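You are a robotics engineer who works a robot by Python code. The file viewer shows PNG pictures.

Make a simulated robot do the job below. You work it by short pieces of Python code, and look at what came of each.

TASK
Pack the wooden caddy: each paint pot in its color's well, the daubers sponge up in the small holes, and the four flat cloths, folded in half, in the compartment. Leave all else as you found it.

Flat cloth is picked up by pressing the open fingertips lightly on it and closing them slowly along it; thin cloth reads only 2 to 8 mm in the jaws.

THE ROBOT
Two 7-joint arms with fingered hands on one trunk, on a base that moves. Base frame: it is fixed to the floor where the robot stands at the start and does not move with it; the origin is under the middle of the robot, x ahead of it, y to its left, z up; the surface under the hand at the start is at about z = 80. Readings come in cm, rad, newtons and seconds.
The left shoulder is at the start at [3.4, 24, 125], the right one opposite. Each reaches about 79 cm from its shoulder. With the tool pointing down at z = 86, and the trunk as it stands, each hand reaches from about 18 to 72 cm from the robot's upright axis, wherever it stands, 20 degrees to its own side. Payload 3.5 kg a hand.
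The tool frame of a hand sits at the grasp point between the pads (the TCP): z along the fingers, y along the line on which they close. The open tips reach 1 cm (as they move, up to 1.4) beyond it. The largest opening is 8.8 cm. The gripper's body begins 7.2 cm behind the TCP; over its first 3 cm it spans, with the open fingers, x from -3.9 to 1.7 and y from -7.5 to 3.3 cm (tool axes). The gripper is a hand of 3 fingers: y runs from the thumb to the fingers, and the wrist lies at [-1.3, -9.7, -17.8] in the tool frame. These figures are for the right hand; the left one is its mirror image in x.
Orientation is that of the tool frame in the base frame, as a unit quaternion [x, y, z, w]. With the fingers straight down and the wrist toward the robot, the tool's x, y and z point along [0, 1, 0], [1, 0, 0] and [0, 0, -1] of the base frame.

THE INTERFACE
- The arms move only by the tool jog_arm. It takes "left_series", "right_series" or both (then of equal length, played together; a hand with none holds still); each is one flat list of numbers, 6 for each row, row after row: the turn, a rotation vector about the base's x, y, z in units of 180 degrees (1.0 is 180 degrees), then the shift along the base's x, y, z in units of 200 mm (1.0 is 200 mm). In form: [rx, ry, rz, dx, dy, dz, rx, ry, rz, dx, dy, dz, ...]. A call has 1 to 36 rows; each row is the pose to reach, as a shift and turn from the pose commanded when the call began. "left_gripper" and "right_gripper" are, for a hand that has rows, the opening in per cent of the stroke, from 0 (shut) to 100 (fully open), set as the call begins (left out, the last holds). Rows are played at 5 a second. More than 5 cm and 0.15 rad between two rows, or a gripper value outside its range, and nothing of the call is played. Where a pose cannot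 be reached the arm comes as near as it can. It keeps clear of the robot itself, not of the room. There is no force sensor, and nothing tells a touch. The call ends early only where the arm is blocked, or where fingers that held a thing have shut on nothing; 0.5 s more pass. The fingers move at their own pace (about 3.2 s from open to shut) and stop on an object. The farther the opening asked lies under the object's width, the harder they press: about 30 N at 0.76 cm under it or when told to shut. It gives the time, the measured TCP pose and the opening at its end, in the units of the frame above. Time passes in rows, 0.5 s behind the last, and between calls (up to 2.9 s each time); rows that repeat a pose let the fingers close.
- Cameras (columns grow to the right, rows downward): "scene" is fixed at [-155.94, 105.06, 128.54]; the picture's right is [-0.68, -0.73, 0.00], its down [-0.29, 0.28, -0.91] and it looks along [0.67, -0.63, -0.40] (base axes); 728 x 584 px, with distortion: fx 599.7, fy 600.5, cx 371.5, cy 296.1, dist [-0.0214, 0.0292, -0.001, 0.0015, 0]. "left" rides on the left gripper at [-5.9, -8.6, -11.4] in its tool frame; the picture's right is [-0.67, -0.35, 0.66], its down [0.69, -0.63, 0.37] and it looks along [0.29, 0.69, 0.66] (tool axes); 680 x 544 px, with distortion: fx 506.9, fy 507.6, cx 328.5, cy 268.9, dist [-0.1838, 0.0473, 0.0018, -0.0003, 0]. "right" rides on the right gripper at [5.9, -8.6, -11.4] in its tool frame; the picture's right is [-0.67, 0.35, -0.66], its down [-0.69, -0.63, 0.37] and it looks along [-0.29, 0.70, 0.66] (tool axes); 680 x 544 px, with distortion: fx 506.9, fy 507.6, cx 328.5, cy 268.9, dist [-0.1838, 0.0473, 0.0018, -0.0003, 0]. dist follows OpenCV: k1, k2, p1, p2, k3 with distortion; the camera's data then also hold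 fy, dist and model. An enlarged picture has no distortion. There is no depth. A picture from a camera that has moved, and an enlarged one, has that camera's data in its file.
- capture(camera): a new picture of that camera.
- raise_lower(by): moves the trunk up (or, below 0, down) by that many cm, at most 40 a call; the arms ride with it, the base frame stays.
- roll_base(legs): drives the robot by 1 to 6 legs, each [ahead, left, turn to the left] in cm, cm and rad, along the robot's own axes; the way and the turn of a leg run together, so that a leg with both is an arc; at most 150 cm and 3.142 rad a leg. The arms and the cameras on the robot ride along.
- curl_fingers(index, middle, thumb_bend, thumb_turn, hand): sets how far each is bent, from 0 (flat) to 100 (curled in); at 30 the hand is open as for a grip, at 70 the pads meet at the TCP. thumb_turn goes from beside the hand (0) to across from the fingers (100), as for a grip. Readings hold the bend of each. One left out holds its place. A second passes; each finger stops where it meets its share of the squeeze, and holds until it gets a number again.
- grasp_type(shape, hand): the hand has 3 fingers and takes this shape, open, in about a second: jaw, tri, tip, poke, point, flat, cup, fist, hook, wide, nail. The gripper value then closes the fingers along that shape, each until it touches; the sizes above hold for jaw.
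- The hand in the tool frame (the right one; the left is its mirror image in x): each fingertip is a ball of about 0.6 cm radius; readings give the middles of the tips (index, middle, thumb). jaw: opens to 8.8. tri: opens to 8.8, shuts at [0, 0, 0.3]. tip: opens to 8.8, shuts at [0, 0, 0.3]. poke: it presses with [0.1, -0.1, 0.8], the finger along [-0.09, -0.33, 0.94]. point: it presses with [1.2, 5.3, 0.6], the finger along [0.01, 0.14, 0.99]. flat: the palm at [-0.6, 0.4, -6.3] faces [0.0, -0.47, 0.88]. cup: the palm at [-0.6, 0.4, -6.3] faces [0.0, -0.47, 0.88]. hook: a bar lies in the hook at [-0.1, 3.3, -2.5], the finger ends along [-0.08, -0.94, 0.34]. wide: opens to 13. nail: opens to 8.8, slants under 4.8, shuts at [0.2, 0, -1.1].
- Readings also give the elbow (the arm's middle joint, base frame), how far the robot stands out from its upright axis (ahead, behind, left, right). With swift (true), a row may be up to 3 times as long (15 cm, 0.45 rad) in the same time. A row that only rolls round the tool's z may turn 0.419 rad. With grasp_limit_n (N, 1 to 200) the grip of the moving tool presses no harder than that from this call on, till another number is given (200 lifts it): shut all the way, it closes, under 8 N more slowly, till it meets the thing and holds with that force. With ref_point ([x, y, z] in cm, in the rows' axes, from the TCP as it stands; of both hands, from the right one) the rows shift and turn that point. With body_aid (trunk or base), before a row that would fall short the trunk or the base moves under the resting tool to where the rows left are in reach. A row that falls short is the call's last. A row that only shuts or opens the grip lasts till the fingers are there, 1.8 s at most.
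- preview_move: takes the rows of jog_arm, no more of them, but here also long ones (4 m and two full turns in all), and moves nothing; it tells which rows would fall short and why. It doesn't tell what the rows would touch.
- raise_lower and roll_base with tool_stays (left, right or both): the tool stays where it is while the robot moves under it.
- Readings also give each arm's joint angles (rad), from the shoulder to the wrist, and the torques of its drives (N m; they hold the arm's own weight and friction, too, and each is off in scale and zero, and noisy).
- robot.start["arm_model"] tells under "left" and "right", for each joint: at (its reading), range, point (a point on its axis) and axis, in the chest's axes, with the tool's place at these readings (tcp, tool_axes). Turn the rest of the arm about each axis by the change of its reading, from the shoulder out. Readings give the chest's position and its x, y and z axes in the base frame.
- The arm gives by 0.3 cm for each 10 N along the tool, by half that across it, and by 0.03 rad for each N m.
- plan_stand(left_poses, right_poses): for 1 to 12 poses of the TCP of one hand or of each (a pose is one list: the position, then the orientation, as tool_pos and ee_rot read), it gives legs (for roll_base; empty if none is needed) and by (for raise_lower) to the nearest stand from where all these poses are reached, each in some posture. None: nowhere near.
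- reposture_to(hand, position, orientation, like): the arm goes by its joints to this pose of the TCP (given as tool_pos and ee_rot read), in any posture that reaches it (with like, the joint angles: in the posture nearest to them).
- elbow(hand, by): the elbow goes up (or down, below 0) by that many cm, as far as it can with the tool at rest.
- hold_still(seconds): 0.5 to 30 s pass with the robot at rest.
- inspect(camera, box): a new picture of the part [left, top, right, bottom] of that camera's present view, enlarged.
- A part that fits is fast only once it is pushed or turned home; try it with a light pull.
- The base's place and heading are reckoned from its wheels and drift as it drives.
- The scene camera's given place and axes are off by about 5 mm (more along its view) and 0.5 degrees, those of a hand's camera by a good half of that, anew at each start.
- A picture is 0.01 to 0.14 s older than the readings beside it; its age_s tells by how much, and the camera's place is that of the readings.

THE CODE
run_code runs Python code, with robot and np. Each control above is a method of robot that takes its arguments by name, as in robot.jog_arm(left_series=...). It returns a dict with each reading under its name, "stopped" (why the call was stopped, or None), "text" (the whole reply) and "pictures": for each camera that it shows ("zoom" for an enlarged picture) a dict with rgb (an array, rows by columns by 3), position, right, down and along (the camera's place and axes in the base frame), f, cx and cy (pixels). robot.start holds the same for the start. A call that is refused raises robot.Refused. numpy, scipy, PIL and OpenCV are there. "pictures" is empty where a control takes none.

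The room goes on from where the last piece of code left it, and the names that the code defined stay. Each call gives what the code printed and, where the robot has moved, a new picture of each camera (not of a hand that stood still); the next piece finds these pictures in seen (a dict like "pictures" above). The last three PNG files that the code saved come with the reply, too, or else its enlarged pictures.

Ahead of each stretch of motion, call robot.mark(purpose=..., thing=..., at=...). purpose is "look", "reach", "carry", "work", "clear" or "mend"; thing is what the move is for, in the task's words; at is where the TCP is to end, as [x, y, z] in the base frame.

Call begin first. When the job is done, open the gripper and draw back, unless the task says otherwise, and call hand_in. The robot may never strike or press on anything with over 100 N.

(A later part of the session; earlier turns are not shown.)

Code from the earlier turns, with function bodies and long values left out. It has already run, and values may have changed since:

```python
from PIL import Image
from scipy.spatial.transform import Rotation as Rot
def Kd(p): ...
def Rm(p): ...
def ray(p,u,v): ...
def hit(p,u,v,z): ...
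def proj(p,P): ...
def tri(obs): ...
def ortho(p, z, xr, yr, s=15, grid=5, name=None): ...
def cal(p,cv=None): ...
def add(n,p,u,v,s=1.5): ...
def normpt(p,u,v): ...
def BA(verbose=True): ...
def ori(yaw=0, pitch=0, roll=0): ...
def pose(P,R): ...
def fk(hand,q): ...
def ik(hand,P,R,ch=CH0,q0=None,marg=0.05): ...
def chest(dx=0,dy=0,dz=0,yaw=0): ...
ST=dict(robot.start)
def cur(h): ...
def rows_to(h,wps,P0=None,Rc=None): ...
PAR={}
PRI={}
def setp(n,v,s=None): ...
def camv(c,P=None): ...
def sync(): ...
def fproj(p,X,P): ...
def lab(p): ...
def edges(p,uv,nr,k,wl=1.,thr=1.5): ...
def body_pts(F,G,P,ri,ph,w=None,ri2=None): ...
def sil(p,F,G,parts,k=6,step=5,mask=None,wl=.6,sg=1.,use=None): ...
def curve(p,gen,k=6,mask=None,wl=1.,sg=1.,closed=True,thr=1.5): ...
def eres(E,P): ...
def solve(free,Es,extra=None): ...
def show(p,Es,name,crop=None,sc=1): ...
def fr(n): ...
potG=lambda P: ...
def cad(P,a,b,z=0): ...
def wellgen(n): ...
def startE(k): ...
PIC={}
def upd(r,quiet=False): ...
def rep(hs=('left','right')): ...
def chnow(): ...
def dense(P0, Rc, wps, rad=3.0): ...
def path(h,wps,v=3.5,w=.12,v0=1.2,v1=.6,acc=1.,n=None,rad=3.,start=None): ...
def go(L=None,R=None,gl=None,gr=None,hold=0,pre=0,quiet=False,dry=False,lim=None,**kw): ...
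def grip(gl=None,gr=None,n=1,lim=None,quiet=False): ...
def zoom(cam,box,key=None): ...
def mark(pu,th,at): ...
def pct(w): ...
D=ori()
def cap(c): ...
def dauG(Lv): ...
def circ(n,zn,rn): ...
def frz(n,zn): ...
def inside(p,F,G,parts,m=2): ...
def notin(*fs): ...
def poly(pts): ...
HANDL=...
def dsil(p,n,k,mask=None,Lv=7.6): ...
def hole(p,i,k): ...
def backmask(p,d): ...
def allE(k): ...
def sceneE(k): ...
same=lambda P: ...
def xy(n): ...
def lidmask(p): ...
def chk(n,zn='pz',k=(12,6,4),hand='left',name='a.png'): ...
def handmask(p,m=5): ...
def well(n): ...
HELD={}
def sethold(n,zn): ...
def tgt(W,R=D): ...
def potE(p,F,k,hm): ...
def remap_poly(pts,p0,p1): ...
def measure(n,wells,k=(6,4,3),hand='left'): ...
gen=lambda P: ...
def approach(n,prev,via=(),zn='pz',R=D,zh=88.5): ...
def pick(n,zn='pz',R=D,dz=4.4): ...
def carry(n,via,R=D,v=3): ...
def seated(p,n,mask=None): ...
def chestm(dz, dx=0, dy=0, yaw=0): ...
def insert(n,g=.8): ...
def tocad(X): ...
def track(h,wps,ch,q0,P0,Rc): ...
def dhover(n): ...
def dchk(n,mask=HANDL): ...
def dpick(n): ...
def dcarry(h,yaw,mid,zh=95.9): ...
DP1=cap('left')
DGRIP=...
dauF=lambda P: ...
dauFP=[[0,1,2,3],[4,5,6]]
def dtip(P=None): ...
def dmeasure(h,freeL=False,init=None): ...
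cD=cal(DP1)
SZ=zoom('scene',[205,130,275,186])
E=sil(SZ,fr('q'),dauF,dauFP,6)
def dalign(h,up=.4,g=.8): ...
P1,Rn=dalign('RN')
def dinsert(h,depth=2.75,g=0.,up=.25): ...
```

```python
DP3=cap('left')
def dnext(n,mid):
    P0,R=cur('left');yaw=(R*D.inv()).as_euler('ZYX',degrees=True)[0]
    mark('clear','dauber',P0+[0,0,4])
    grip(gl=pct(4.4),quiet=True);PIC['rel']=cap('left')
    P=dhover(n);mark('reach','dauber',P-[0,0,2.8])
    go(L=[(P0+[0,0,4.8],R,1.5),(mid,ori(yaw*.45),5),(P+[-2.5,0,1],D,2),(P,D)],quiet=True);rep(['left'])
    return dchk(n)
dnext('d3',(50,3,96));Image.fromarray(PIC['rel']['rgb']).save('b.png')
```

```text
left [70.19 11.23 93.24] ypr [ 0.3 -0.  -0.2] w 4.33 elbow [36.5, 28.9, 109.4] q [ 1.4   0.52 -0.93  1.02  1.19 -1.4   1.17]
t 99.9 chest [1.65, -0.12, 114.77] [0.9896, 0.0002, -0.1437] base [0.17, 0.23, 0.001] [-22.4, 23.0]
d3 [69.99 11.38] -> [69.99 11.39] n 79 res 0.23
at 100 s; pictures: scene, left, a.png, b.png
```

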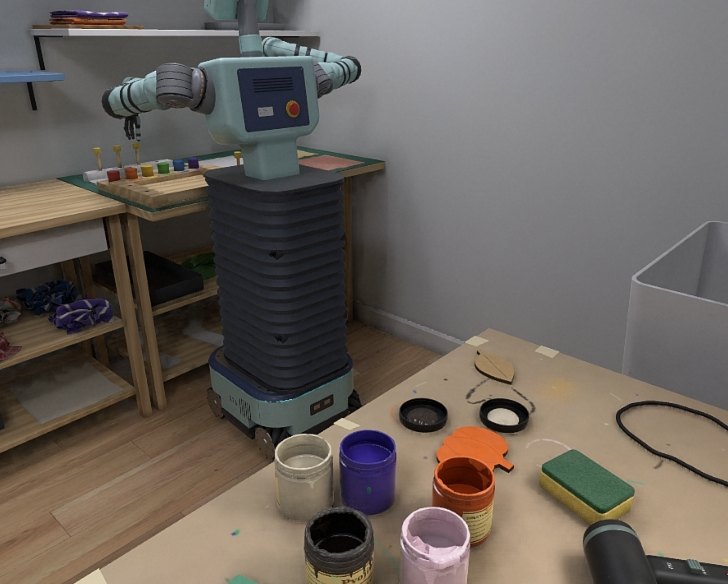

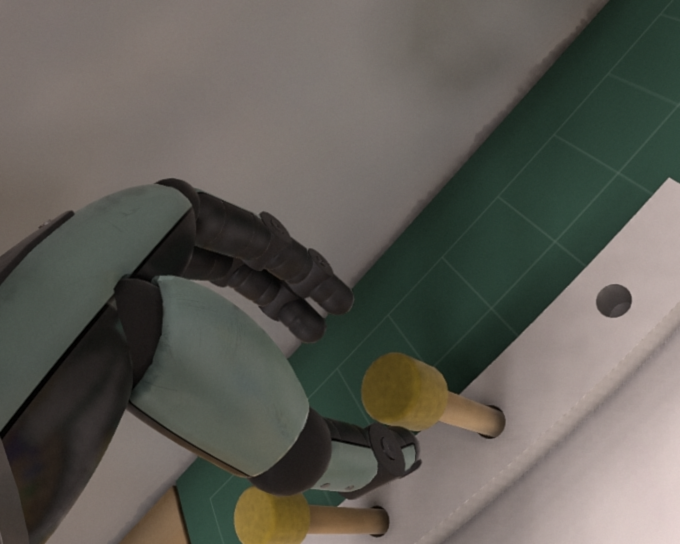

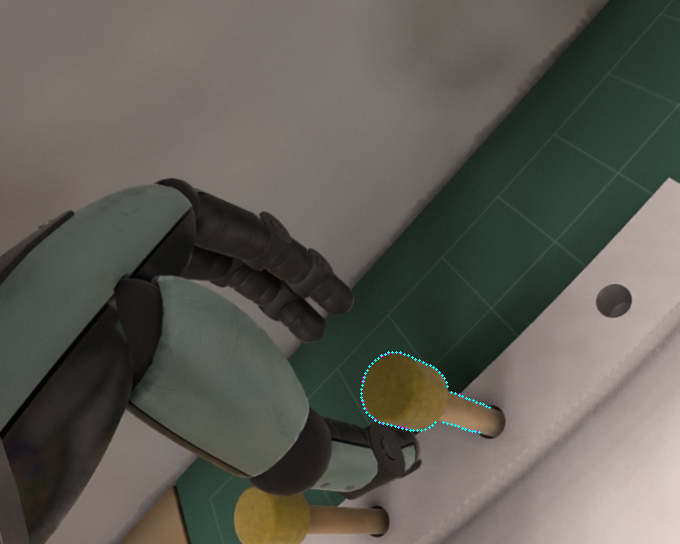

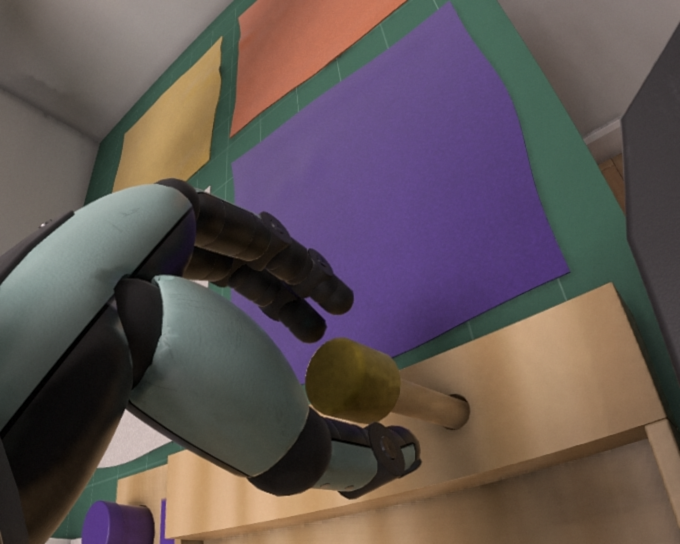

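```python
X=cad(PAR,-14.58,-26.78);setp('RF.x',X[0]);setp('RF.y',X[1])
dpick('d3');assert 1.5<ST['left_gripper_width']<2.3
dcarry('RF',-45,(53,3,98.6),zh=94.6)
pz=dmeasure('RF')
```

```text
grip 1.82 [[-0.48, 1.39, 0.43], [0.81, 1.39, 0.28], [0.08, -1.63, 0.13]] [69.95 11.26 90.52]
left [38.14 -5.37 94.57] ypr [-45.    0.3  -0.2] w 1.72 elbow [35.4, 30.4, 106.2] q [ 1.29  0.55 -1.08  2.17  1.34 -1.74  1.52]
t 105.9 chest [1.61, -0.12, 114.67] [0.9896, 0.0002, -0.1442] base [0.17, 0.23, 0.001] [-22.4, 23.0]
head [38.2  -5.21 95.37] tilt [-0.93 -0.3 ] tip [38.25 -5.38 84.82] L 10.55 rsh 0.599 {'q.x': 0.046, 'q.y': 0.013, 'q.z': 0.043, 'q.a': 0.001, 'q.b': 0.003}
hole [38.3  -5.17] was [38.35 -5.21] r 0.724 hole-tip [ 0.05  0.21 -0.87] [0.26, 0.24, 0.01, 0.25, 0.2]
at 106 s; pictures: scene, left, a.png
```

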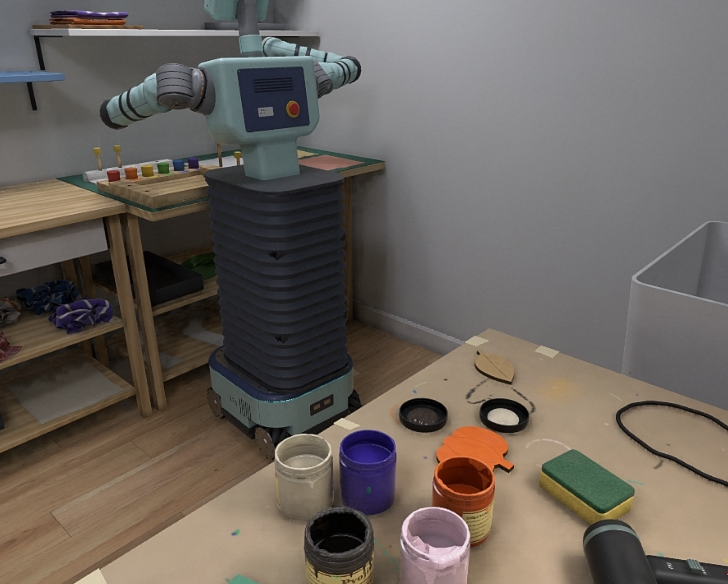

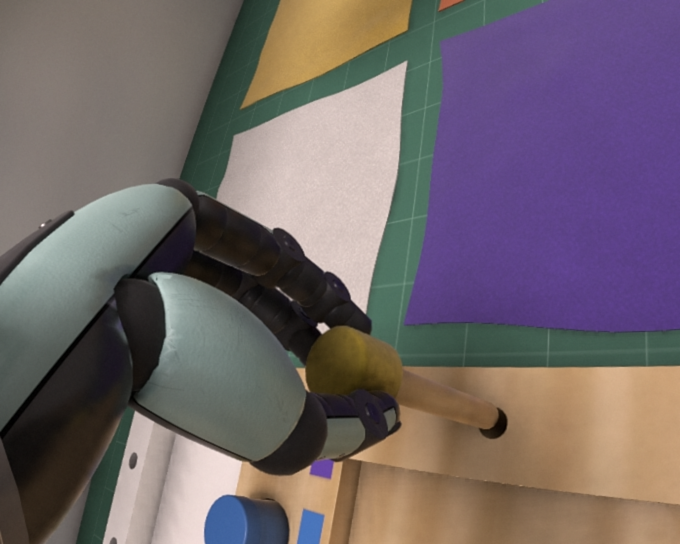

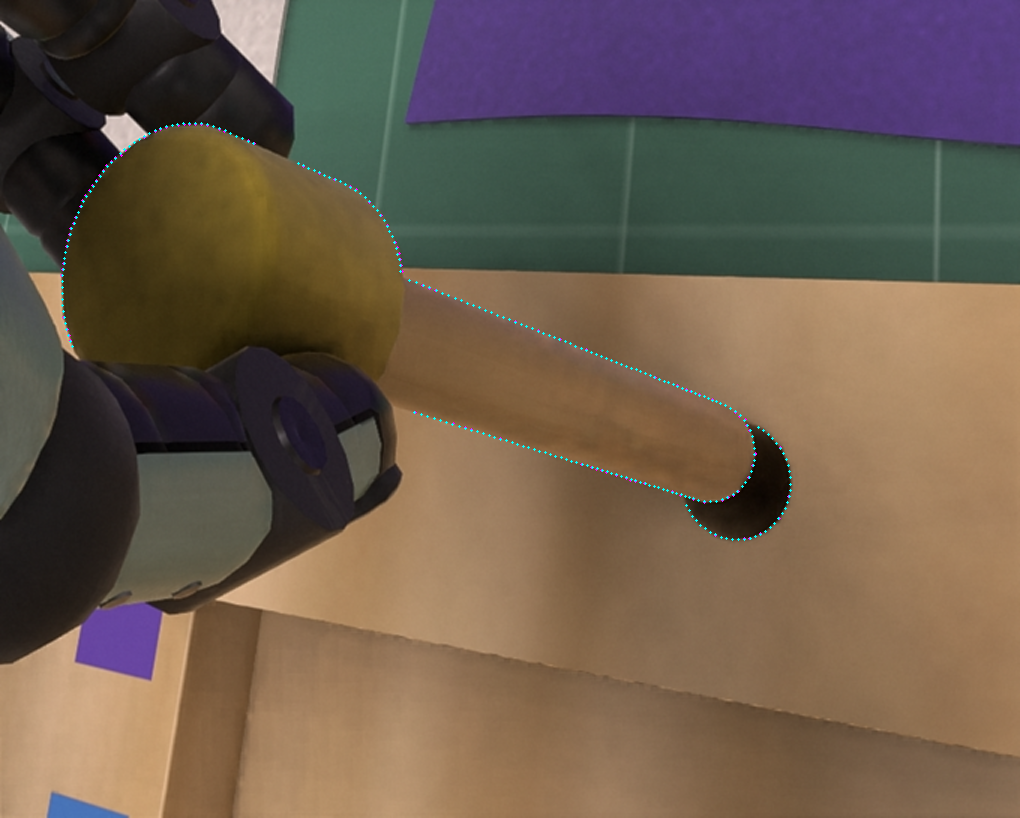

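```python
DP4=PIC['left']
def dput(h):
    P1,Rn=dalign(h,.3,0.);go(L=[(P1,Rn)],v=.8,v0=.4,v1=.3,quiet=True)
    dmeasure(h);off=np.linalg.norm(xy(h)-dtip()[:2]);assert off<.25
    dinsert(h,up=.18)
    Image.fromarray(cap('left')['rgb'][290:506,290:560]).resize((810,648),Image.LANCZOS).save('b.png')
dput('RF')
```

```text
head [38.3  -5.   94.91] tilt [-0.92 -0.38] tip [38.37 -5.17 84.36] L 10.55 rsh 0.599 {'q.x': 0.047, 'q.y': 0.013, 'q.z': 0.043, 'q.a': 0.001, 'q.b': 0.003}
hole [38.35 -5.18] was [38.3  -5.17] r 0.725 hole-tip [-0.02 -0.01 -0.41] [0.27, 0.25, 0.01, 0.2, 0.23]
left [38.26 -5.18 90.93] ypr [-45.    0.3  -0.2] w 1.72 elbow [34.2, 30.9, 103.6] q [ 1.21  0.54 -1.12  2.15  1.22 -1.68  1.46]
t 108.4 chest [1.61, -0.12, 114.67] [0.9895, 0.0002, -0.1442] base [0.17, 0.23, 0.001] [-22.4, 23.0]
aim [38.24 -5.21 90.92]
at 108 s; pictures: scene, left, a.png, b.png
```

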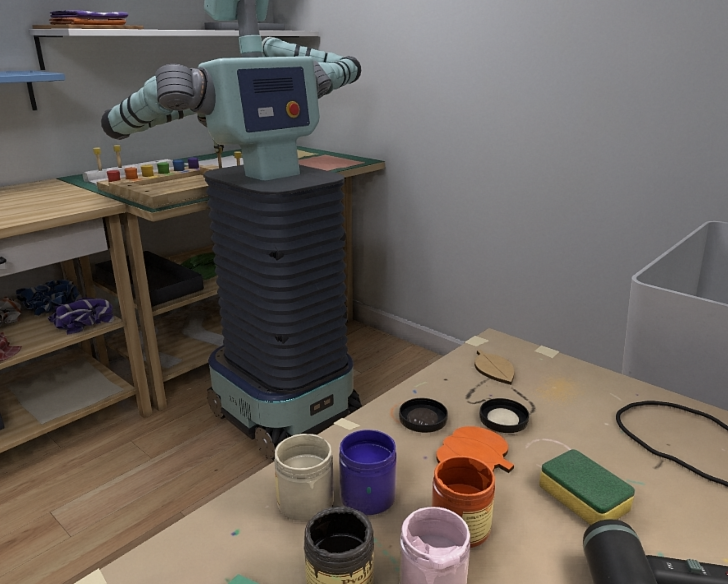

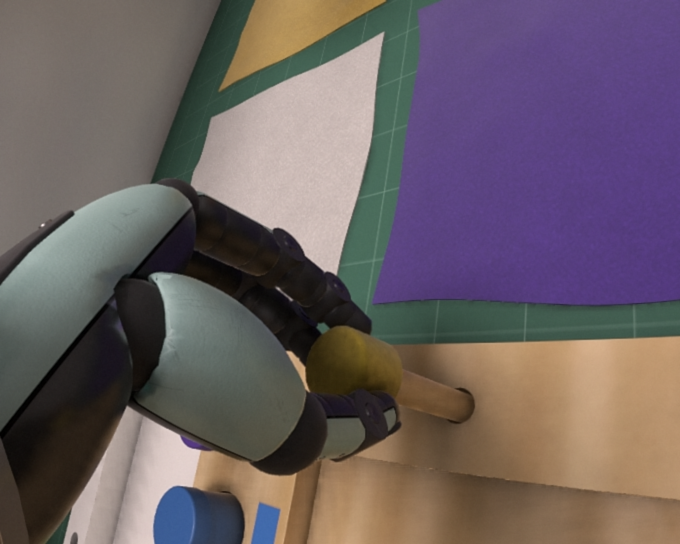

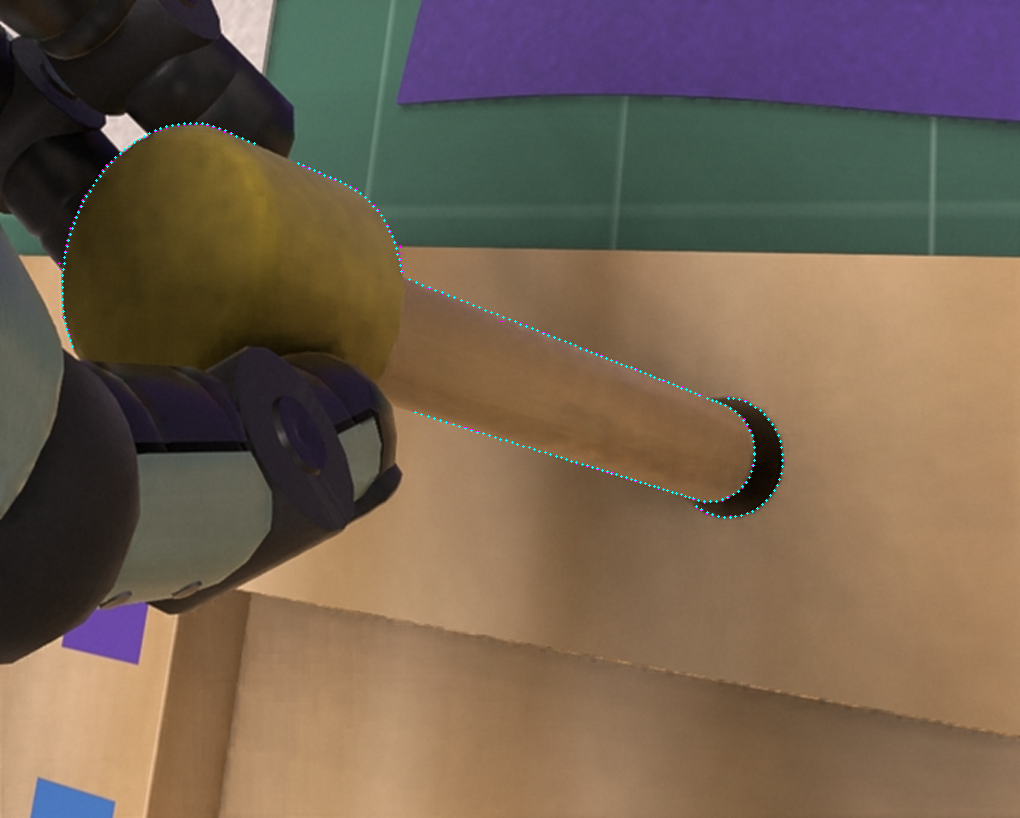

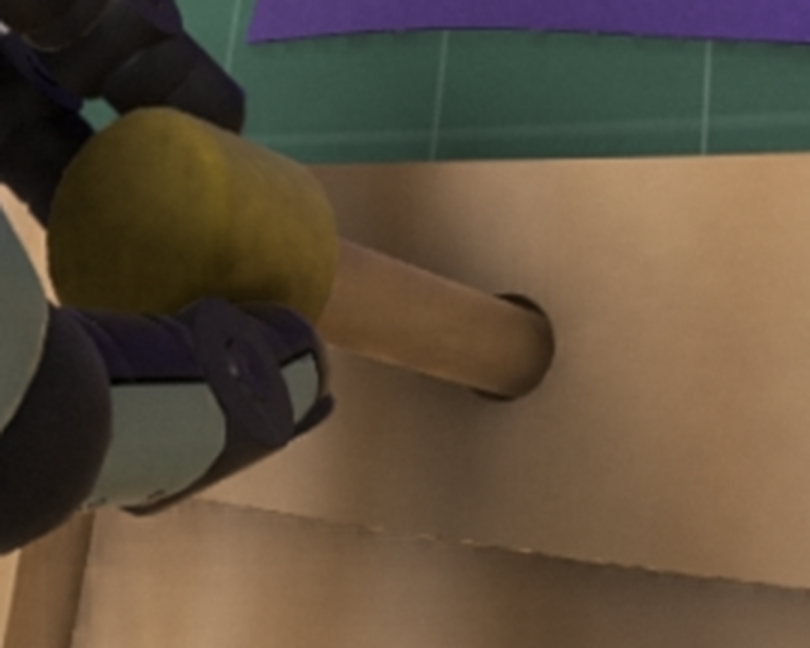

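```python
for n,a in (('LF',-14.6),('LN',-25.6)):
    X=cad(PAR,a,8.15);setp(n+'.x',X[0]);setp(n+'.y',X[1])
dnext('d2',(54,8,96))
for yaw in (-80,-95,-110):
    R=ori(yaw);P=np.array([*xy('LN'),94.6])
    print(yaw);go(L=[((69.4,18.7,98.5),D,2.5),((45,23,98.6),ori(yaw*.6),5),(P+[0,0,3],R,2),(P,R),(P-[0,0,3.7],R)],dry=True)
```

```text
left [69.53 18.72 93.3 ] ypr [0.2 0.1 0.2] w 4.32 elbow [34.7, 34.4, 108.8] q [ 1.3   0.7  -0.87  1.15  1.24 -1.39  1.08]
t 113.8 chest [1.63, -0.07, 114.77] [0.9896, 0.0001, -0.1435] base [0.17, 0.23, 0.001] [-22.4, 23.0]
d2 [69.42 18.83] -> [69.38 18.88] n 78 res 0.26
-80
19 rows; every row is in reach
left fingertips at the last pose, as now bent (base frame): [[24.8, 25.9, 90.5], [26.3, 26.2, 90.6], [24.3, 31.6, 90.6]]
-95
21 rows; every row is in reach
left fingertips at the last pose, as now bent (base frame): [[24.1, 26.0, 90.5], [25.6, 25.9, 90.6], [25.1, 31.7, 90.6]]
-110
22 rows; every row is in reach
left fingertips at the last pose, as now bent (base frame): [[23.4, 26.3, 90.5], [24.8, 25.8, 90.6], [25.8, 31.5, 90.6]]
at 114 s; pictures: scene, left, a.png
```

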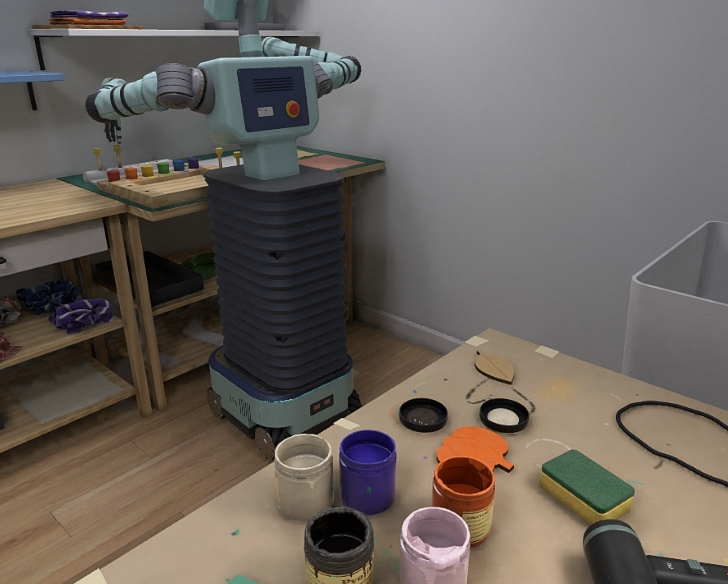

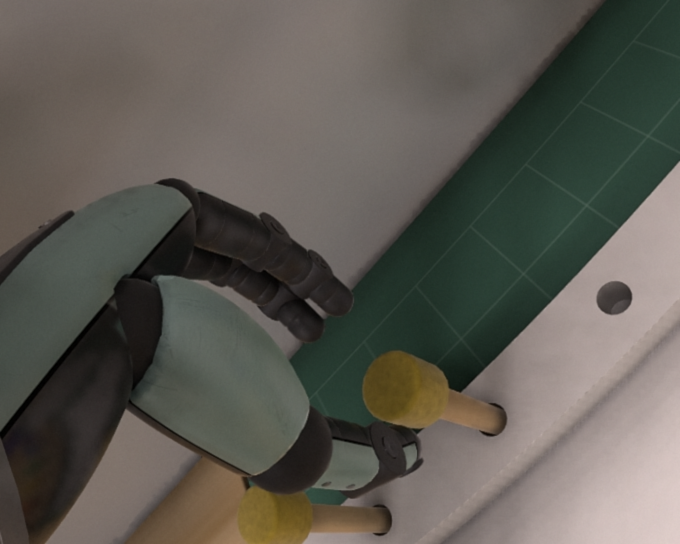

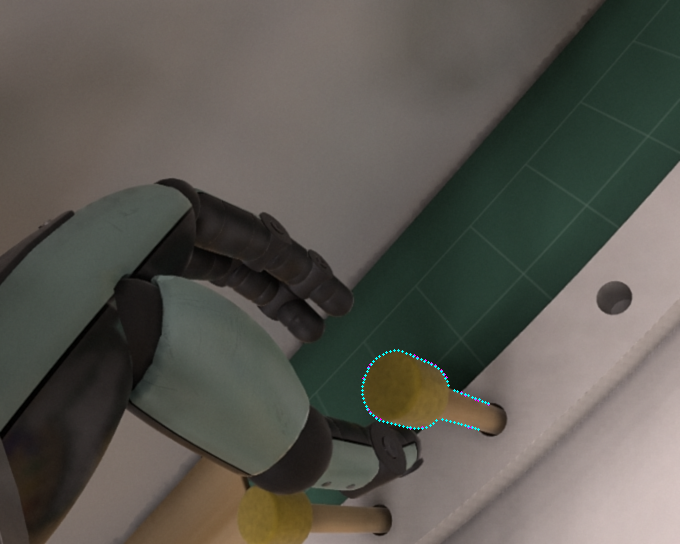

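```python
dpick('d2');assert 1.5<ST['left_gripper_width']<2.3
dcarry('LN',-95,(47,23,98.6),zh=94.6)
pz=dmeasure('LN')
```

```text
grip 1.54 [[-0.5, 1.27, 0.37], [0.91, 1.34, 0.38], [0.01, -1.73, 0.22]] [69.46 18.69 90.46]
left [24.57 28.88 94.63] ypr [-95.    0.   -0.3] w 1.46 elbow [2.5, 54.0, 111.4] q [-0.35  1.42  0.44  2.41  2.47 -1.52 -0.61]
t 120.8 chest [1.48, 0.02, 114.76] [0.9898, 0.0, -0.1423] base [0.17, 0.23, 0.001] [-22.4, 23.0]
head [24.78 28.96 95.46] tilt [ 0.5  -1.34] tip [25.03 29.05 84.91] L 10.55 rsh 0.599 {'q.x': 0.021, 'q.y': 0.043, 'q.z': 0.044, 'q.a': 0.003, 'q.b': 0.001}
hole [24.87 28.64] was [24.83 28.83] r 0.723 hole-tip [-0.15 -0.41 -0.96] [0.27, 0.01, 0.01, 0.23, 0.03]
at 121 s; pictures: scene, left, a.png
```

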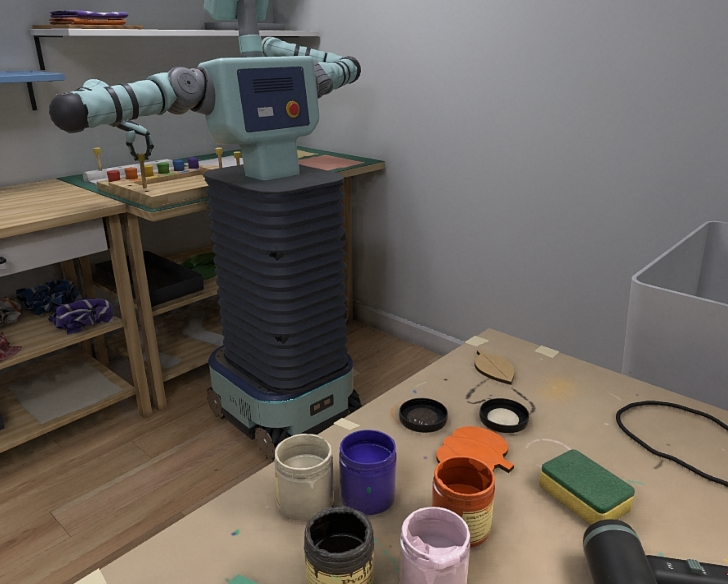

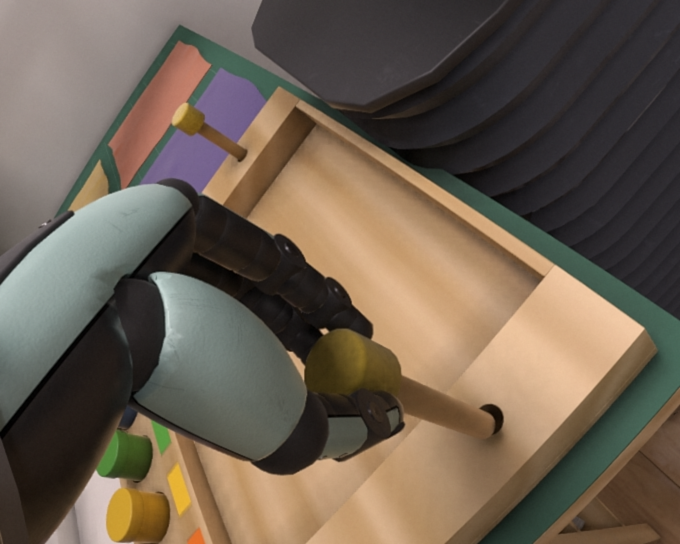

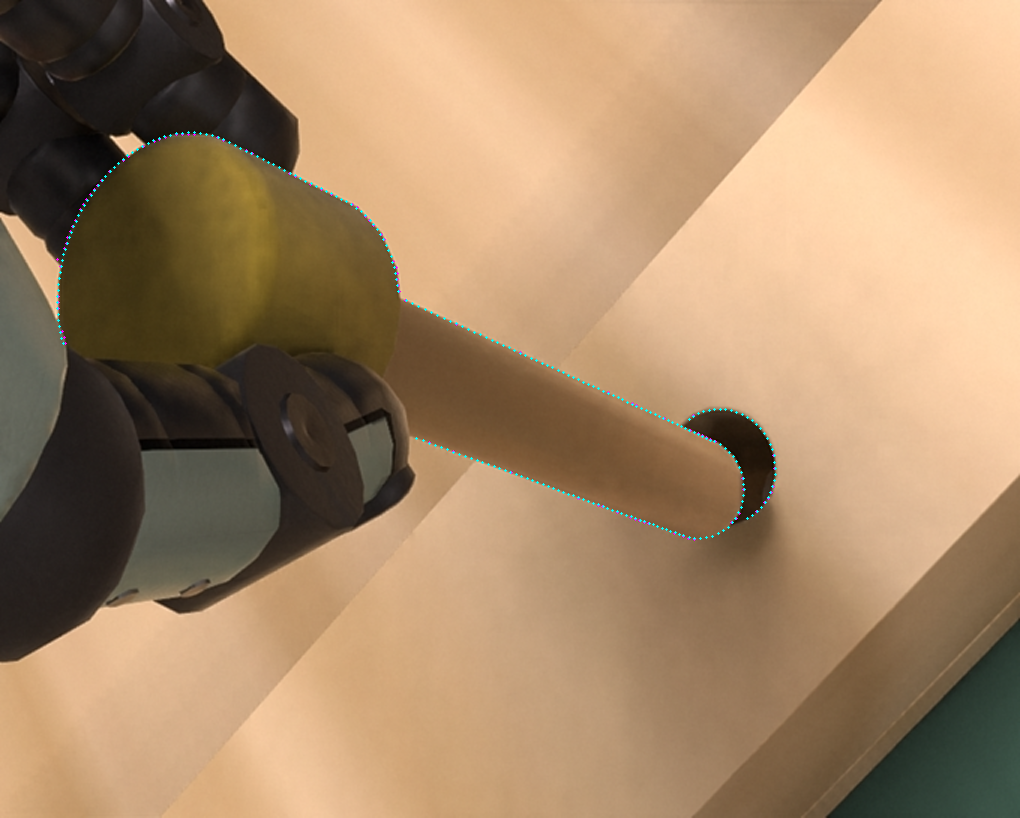

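```python
DP5=PIC['left']
dput('LN')
```

```text
head [24.64 28.52 94.78] tilt [ 0.01 -1.26] tip [24.88 28.52 84.24] L 10.55 rsh 0.599 {'q.x': 0.021, 'q.y': 0.043, 'q.z': 0.044, 'q.a': 0.003, 'q.b': 0.001}
hole [24.85 28.64] was [24.87 28.64] r 0.724 hole-tip [-0.02  0.11 -0.29] [0.23, 0.01, 0.12, 0.23, 0.24]
left [24.47 28.48 90.94] ypr [-95.    0.   -0.3] w 1.42 elbow [2.4, 53.8, 109.5] q [-0.3   1.38  0.27  2.4   2.33 -1.46 -0.65]
t 124.0 chest [1.45, 0.01, 114.76] [0.9899, 0.0, -0.1421] base [0.17, 0.23, 0.001] [-22.4, 23.0]
aim [24.48 28.54 90.93]
at 124 s; pictures: scene, left, a.png, b.png
```

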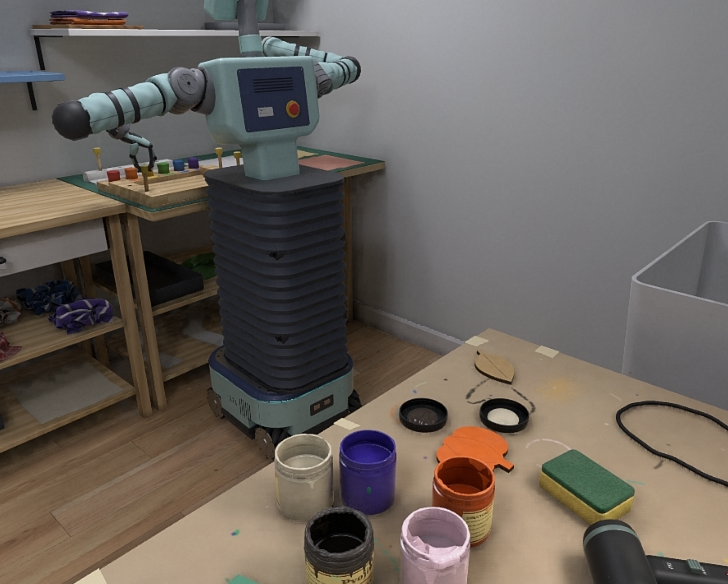

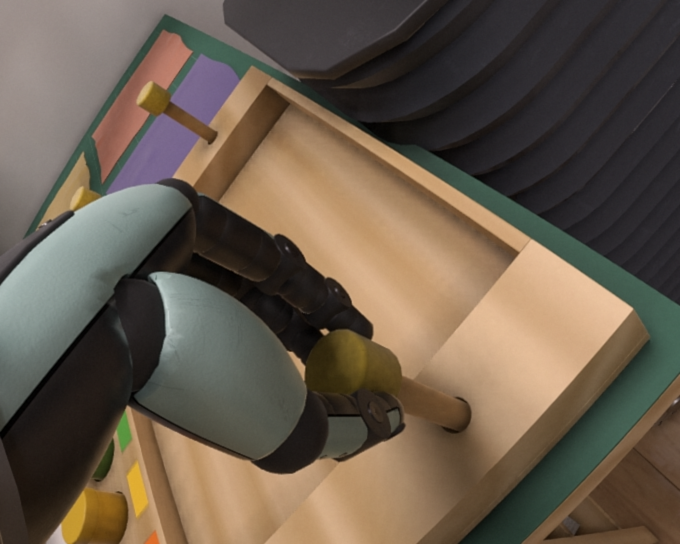

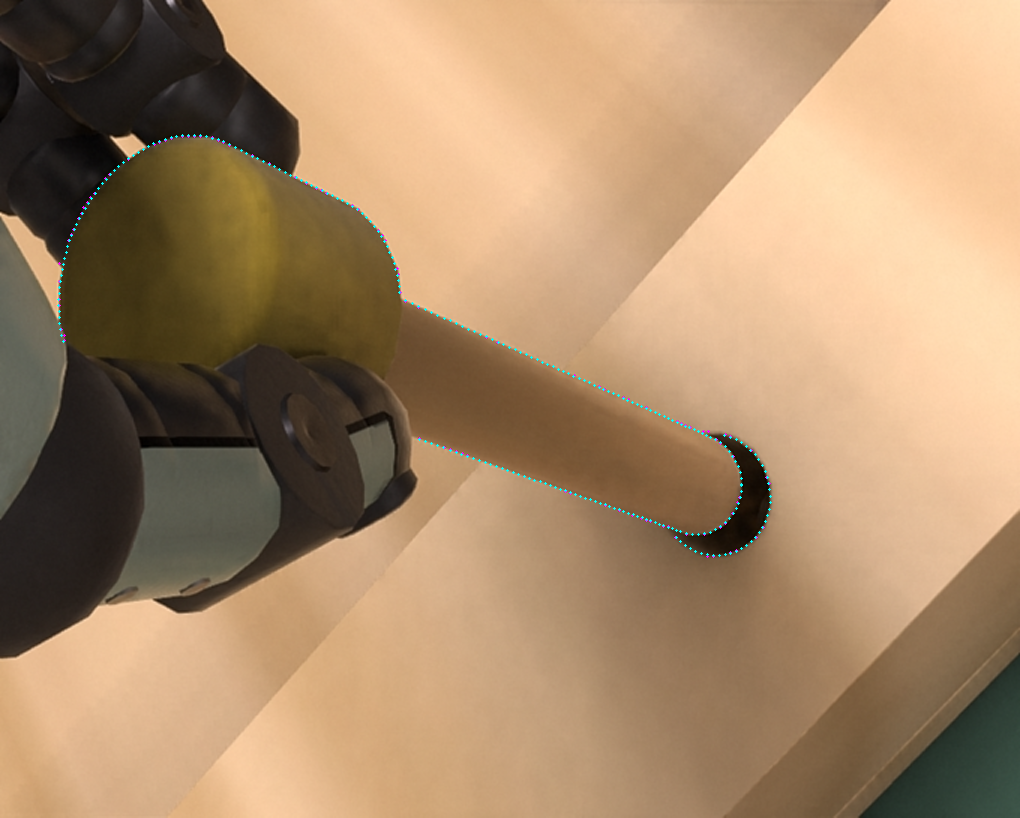

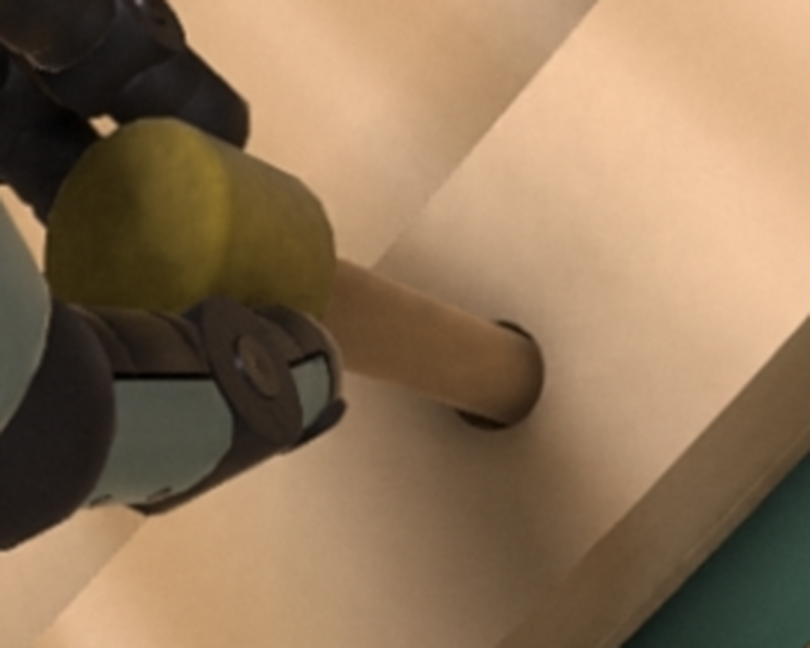

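```python
X=cad(PAR,-14.6,7.98);setp('LF.x',X[0]);setp('LF.y',X[1]);old=xy('d1')
p=dnext('d1',(47,27,96));Image.open('a.png').save('c.png')
E=dsil(p,'d1',4,notin(HANDL));assert np.linalg.norm(xy('d1')-old)<.25 and np.median(abs(eres(E,PAR)))<.5 and len(E['e'])>55
dpick('d1');assert 1.3<ST['left_gripper_width']<2.3
dcarry('LF',-60,(52,28,98.6),zh=94.6)
pz=dmeasure('LF')
```

```text
left [68.96 26.27 93.27] ypr [ 0.  -0.2  0.1] w 4.39 elbow [32.6, 38.6, 108.4] q [ 1.21  0.82 -0.78  1.18  1.29 -1.35  0.92]
t 130.1 chest [1.65, -0.05, 114.76] [0.9896, 0.0001, -0.1437] base [0.17, 0.23, 0.001] [-22.4, 23.0]
d1 [68.81 26.34] -> [68.81 26.35] n 79 res 0.25
grip 2.0 [[-0.46, 1.41, 0.29], [0.85, 1.47, 0.31], [0.07, -1.59, 0.23]] [68.8  26.14 90.46]
left [35.66 29.4  94.68] ypr [-59.7  -0.    0. ] w 1.82 elbow [7.7, 54.2, 115.1] q [-0.05  1.6   0.11  2.26  2.1  -1.04 -0.18]
t 135.8 chest [1.52, 0.02, 114.7] [0.9897, 0.0, -0.1433] base [0.17, 0.23, 0.001] [-22.4, 23.0]
head [35.94 29.55 95.5 ] tilt [-0.56 -0.36] tip [36.   29.44 84.95] L 10.55 rsh 0.599 {'q.x': 0.047, 'q.y': 0.027, 'q.z': 0.05, 'q.a': 0.002, 'q.b': 0.003}
hole [35.79 29.51] was [35.81 29.46] r 0.724 hole-tip [-0.21  0.07 -1.  ] [0.26, 0.5, 0.23, 0.23, 0.25]
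at 136 s; pictures: scene, left, c.png, a.png
```

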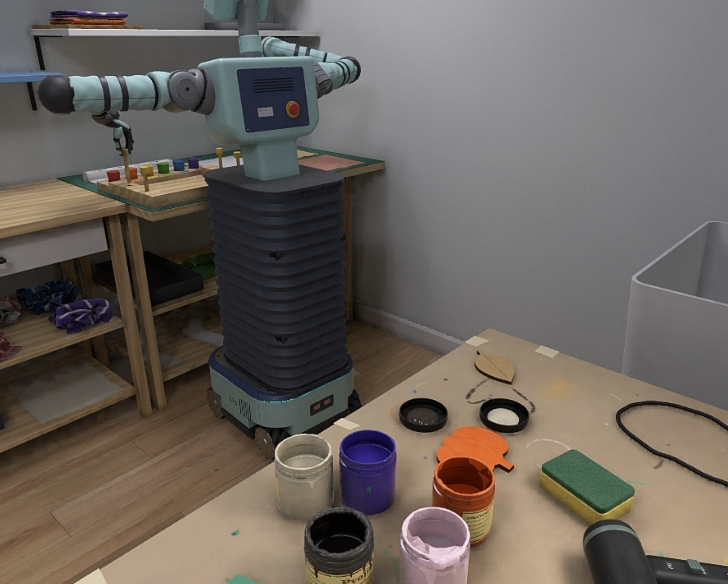

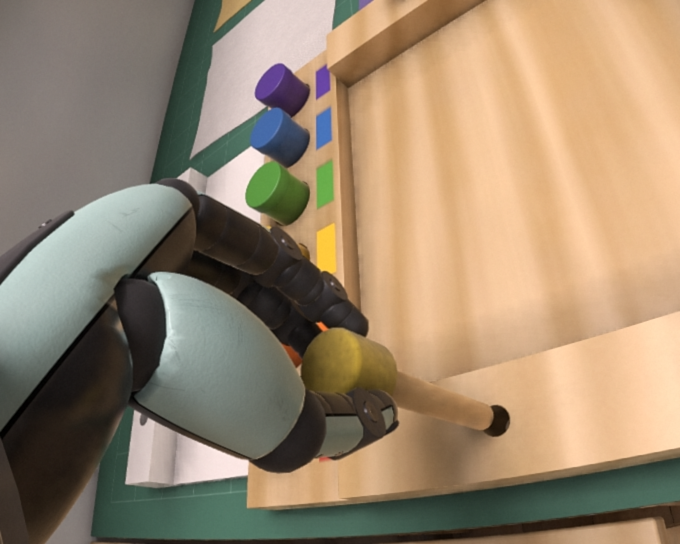

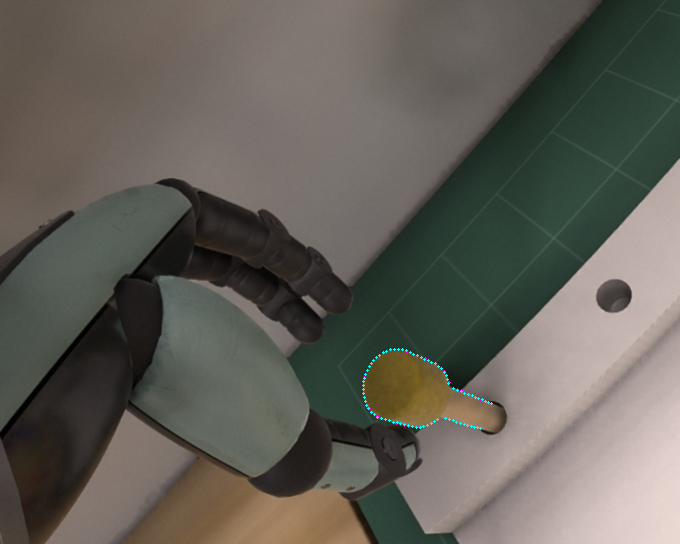

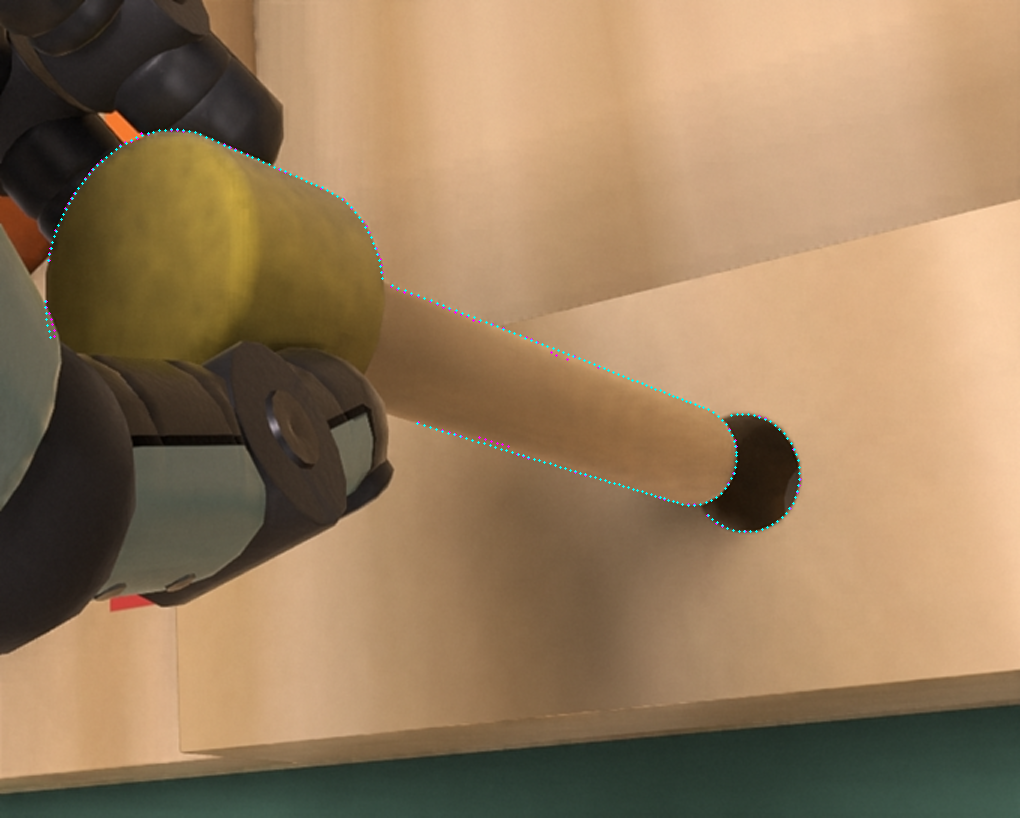

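```python
DP6=PIC['left']
dput('LF')
```

```text
head [35.79 29.54 94.69] tilt [0.26 1.42] tip [35.53 29.59 84.14] L 10.55 rsh 0.599 {'q.x': 0.054, 'q.y': 0.031, 'q.z': 0.056, 'q.a': 0.002, 'q.b': 0.003}
hole [35.8  29.52] was [35.79 29.51] r 0.723 hole-tip [ 0.26 -0.07 -0.19] [0.51, 0.75, 0.38, 0.71, 0.23]
Traceback (most recent call last):
  File "code53", line 2, in <module>
    dput('LF')
    ~~~~^^^^^^
  File "code48", line 4, in dput
    dmeasure(h);off=np.linalg.norm(xy(h)-dtip()[:2]);assert off<.25
                                                            ^^^^^^^
AssertionError
at 137 s; pictures: scene, left, a.png
```

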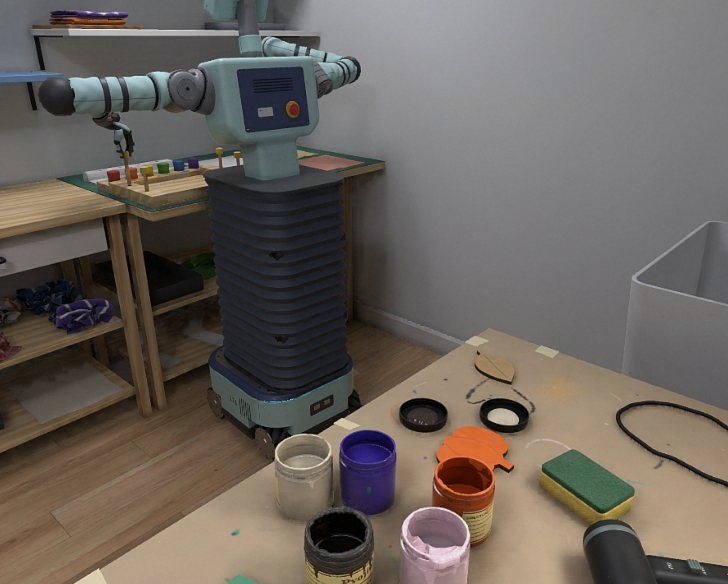

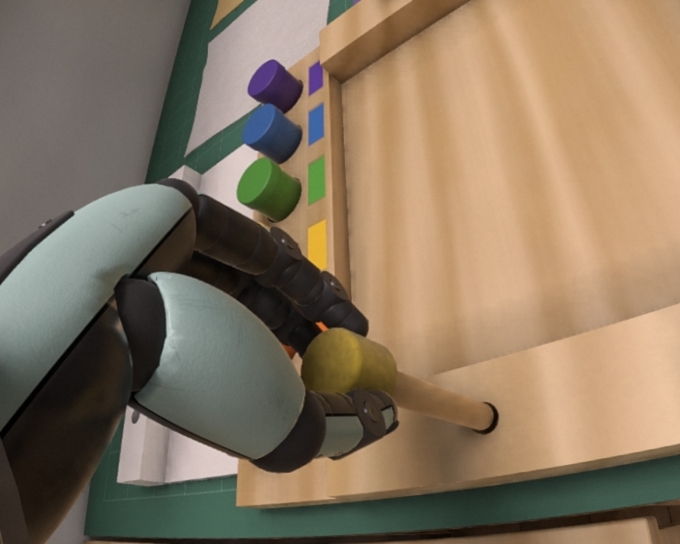

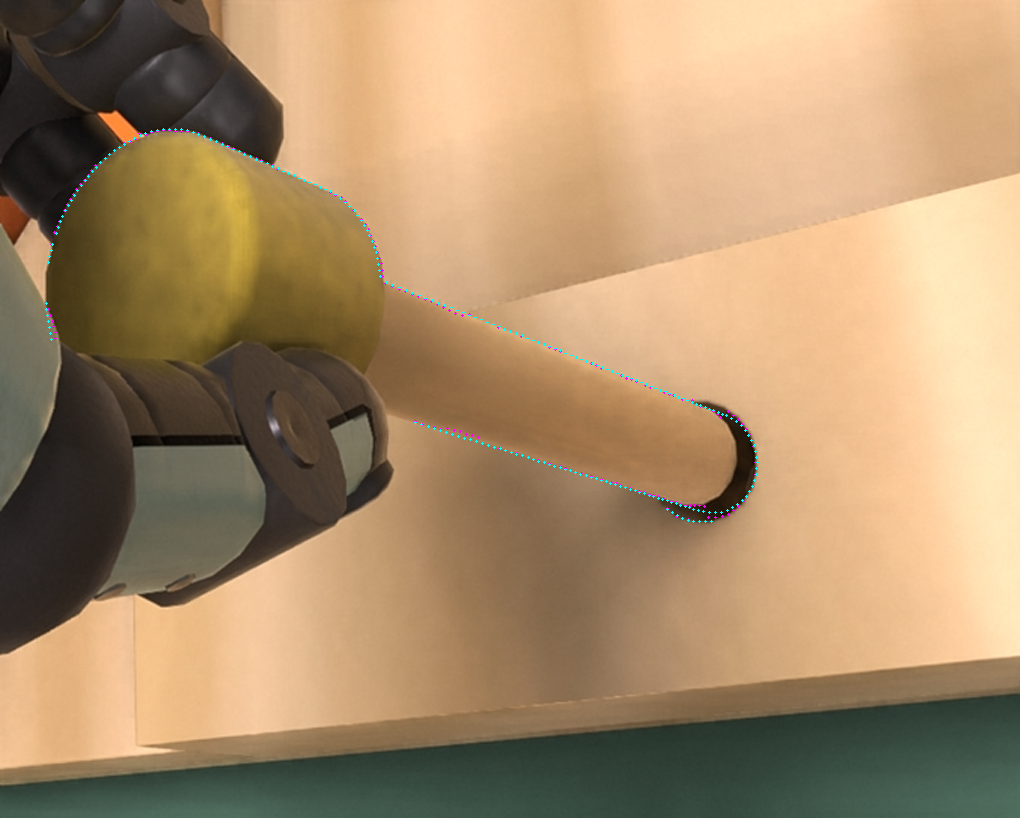

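```python
Pt,Rt=cur('left');pz=zoom('left',[290,290,560,506]);hm=remap_poly(DGRIP,cap('left'),pz)
PAR['q.a'],PAR['q.b']=np.radians([-.56,-.36]);PAR['q.x'],PAR['q.y'],PAR['q.z']=Pt+[.28,.15,.82]
for k in (5,4,3):
    E=sil(pz,fr('q'),dauF,dauFP,k,mask=notin(hm),step=4,wl=1.);sh=np.linalg.norm(E['gen'](PAR)-fr('q')(PAR)[0],axis=1)
    Es=[dict(p=pz,gen=(lambda P,g=E['gen'],m=m:g(P)[m]),nr=E['nr'][m],e=E['e'][m],sg=1.) for m in (sh<2.5,(sh>=2.5)&(sh<6),(sh>=6)&(sh<9.8),sh>=9.8)]
    solve(['q.x','q.y','q.z','q.a','q.b'],Es)
T=dtip();print(T.round(2),xy('LF').round(2),[float(np.median(abs(eres(e,PAR))).round(2)) for e in Es]);show(pz,Es,'a.png',sc=1.5)
HELD['o']=Rt.inv().apply(T-Pt);HELD['R']=Rt.inv()*Rot.from_rotvec([PAR['q.a'],PAR['q.b'],0])
assert np.linalg.norm(xy('LF')-T[:2])<.13
dinsert('LF',up=.15)
```

```text
[35.76 29.49 84.22] [35.8  29.52] [0.26, 0.49, 0.02, 0.25]
left [35.5  29.46 90.9 ] ypr [-59.7  -0.    0. ] w 1.92 elbow [7.7, 54.1, 112.6] q [-0.02  1.53 -0.02  2.26  1.97 -1.   -0.21]
t 138.3 chest [1.51, 0.02, 114.7] [0.9897, 0.0, -0.1432] base [0.17, 0.23, 0.001] [-22.4, 23.0]
aim [35.49 29.44 90.93]
at 138 s; pictures: scene, left, a.png
```

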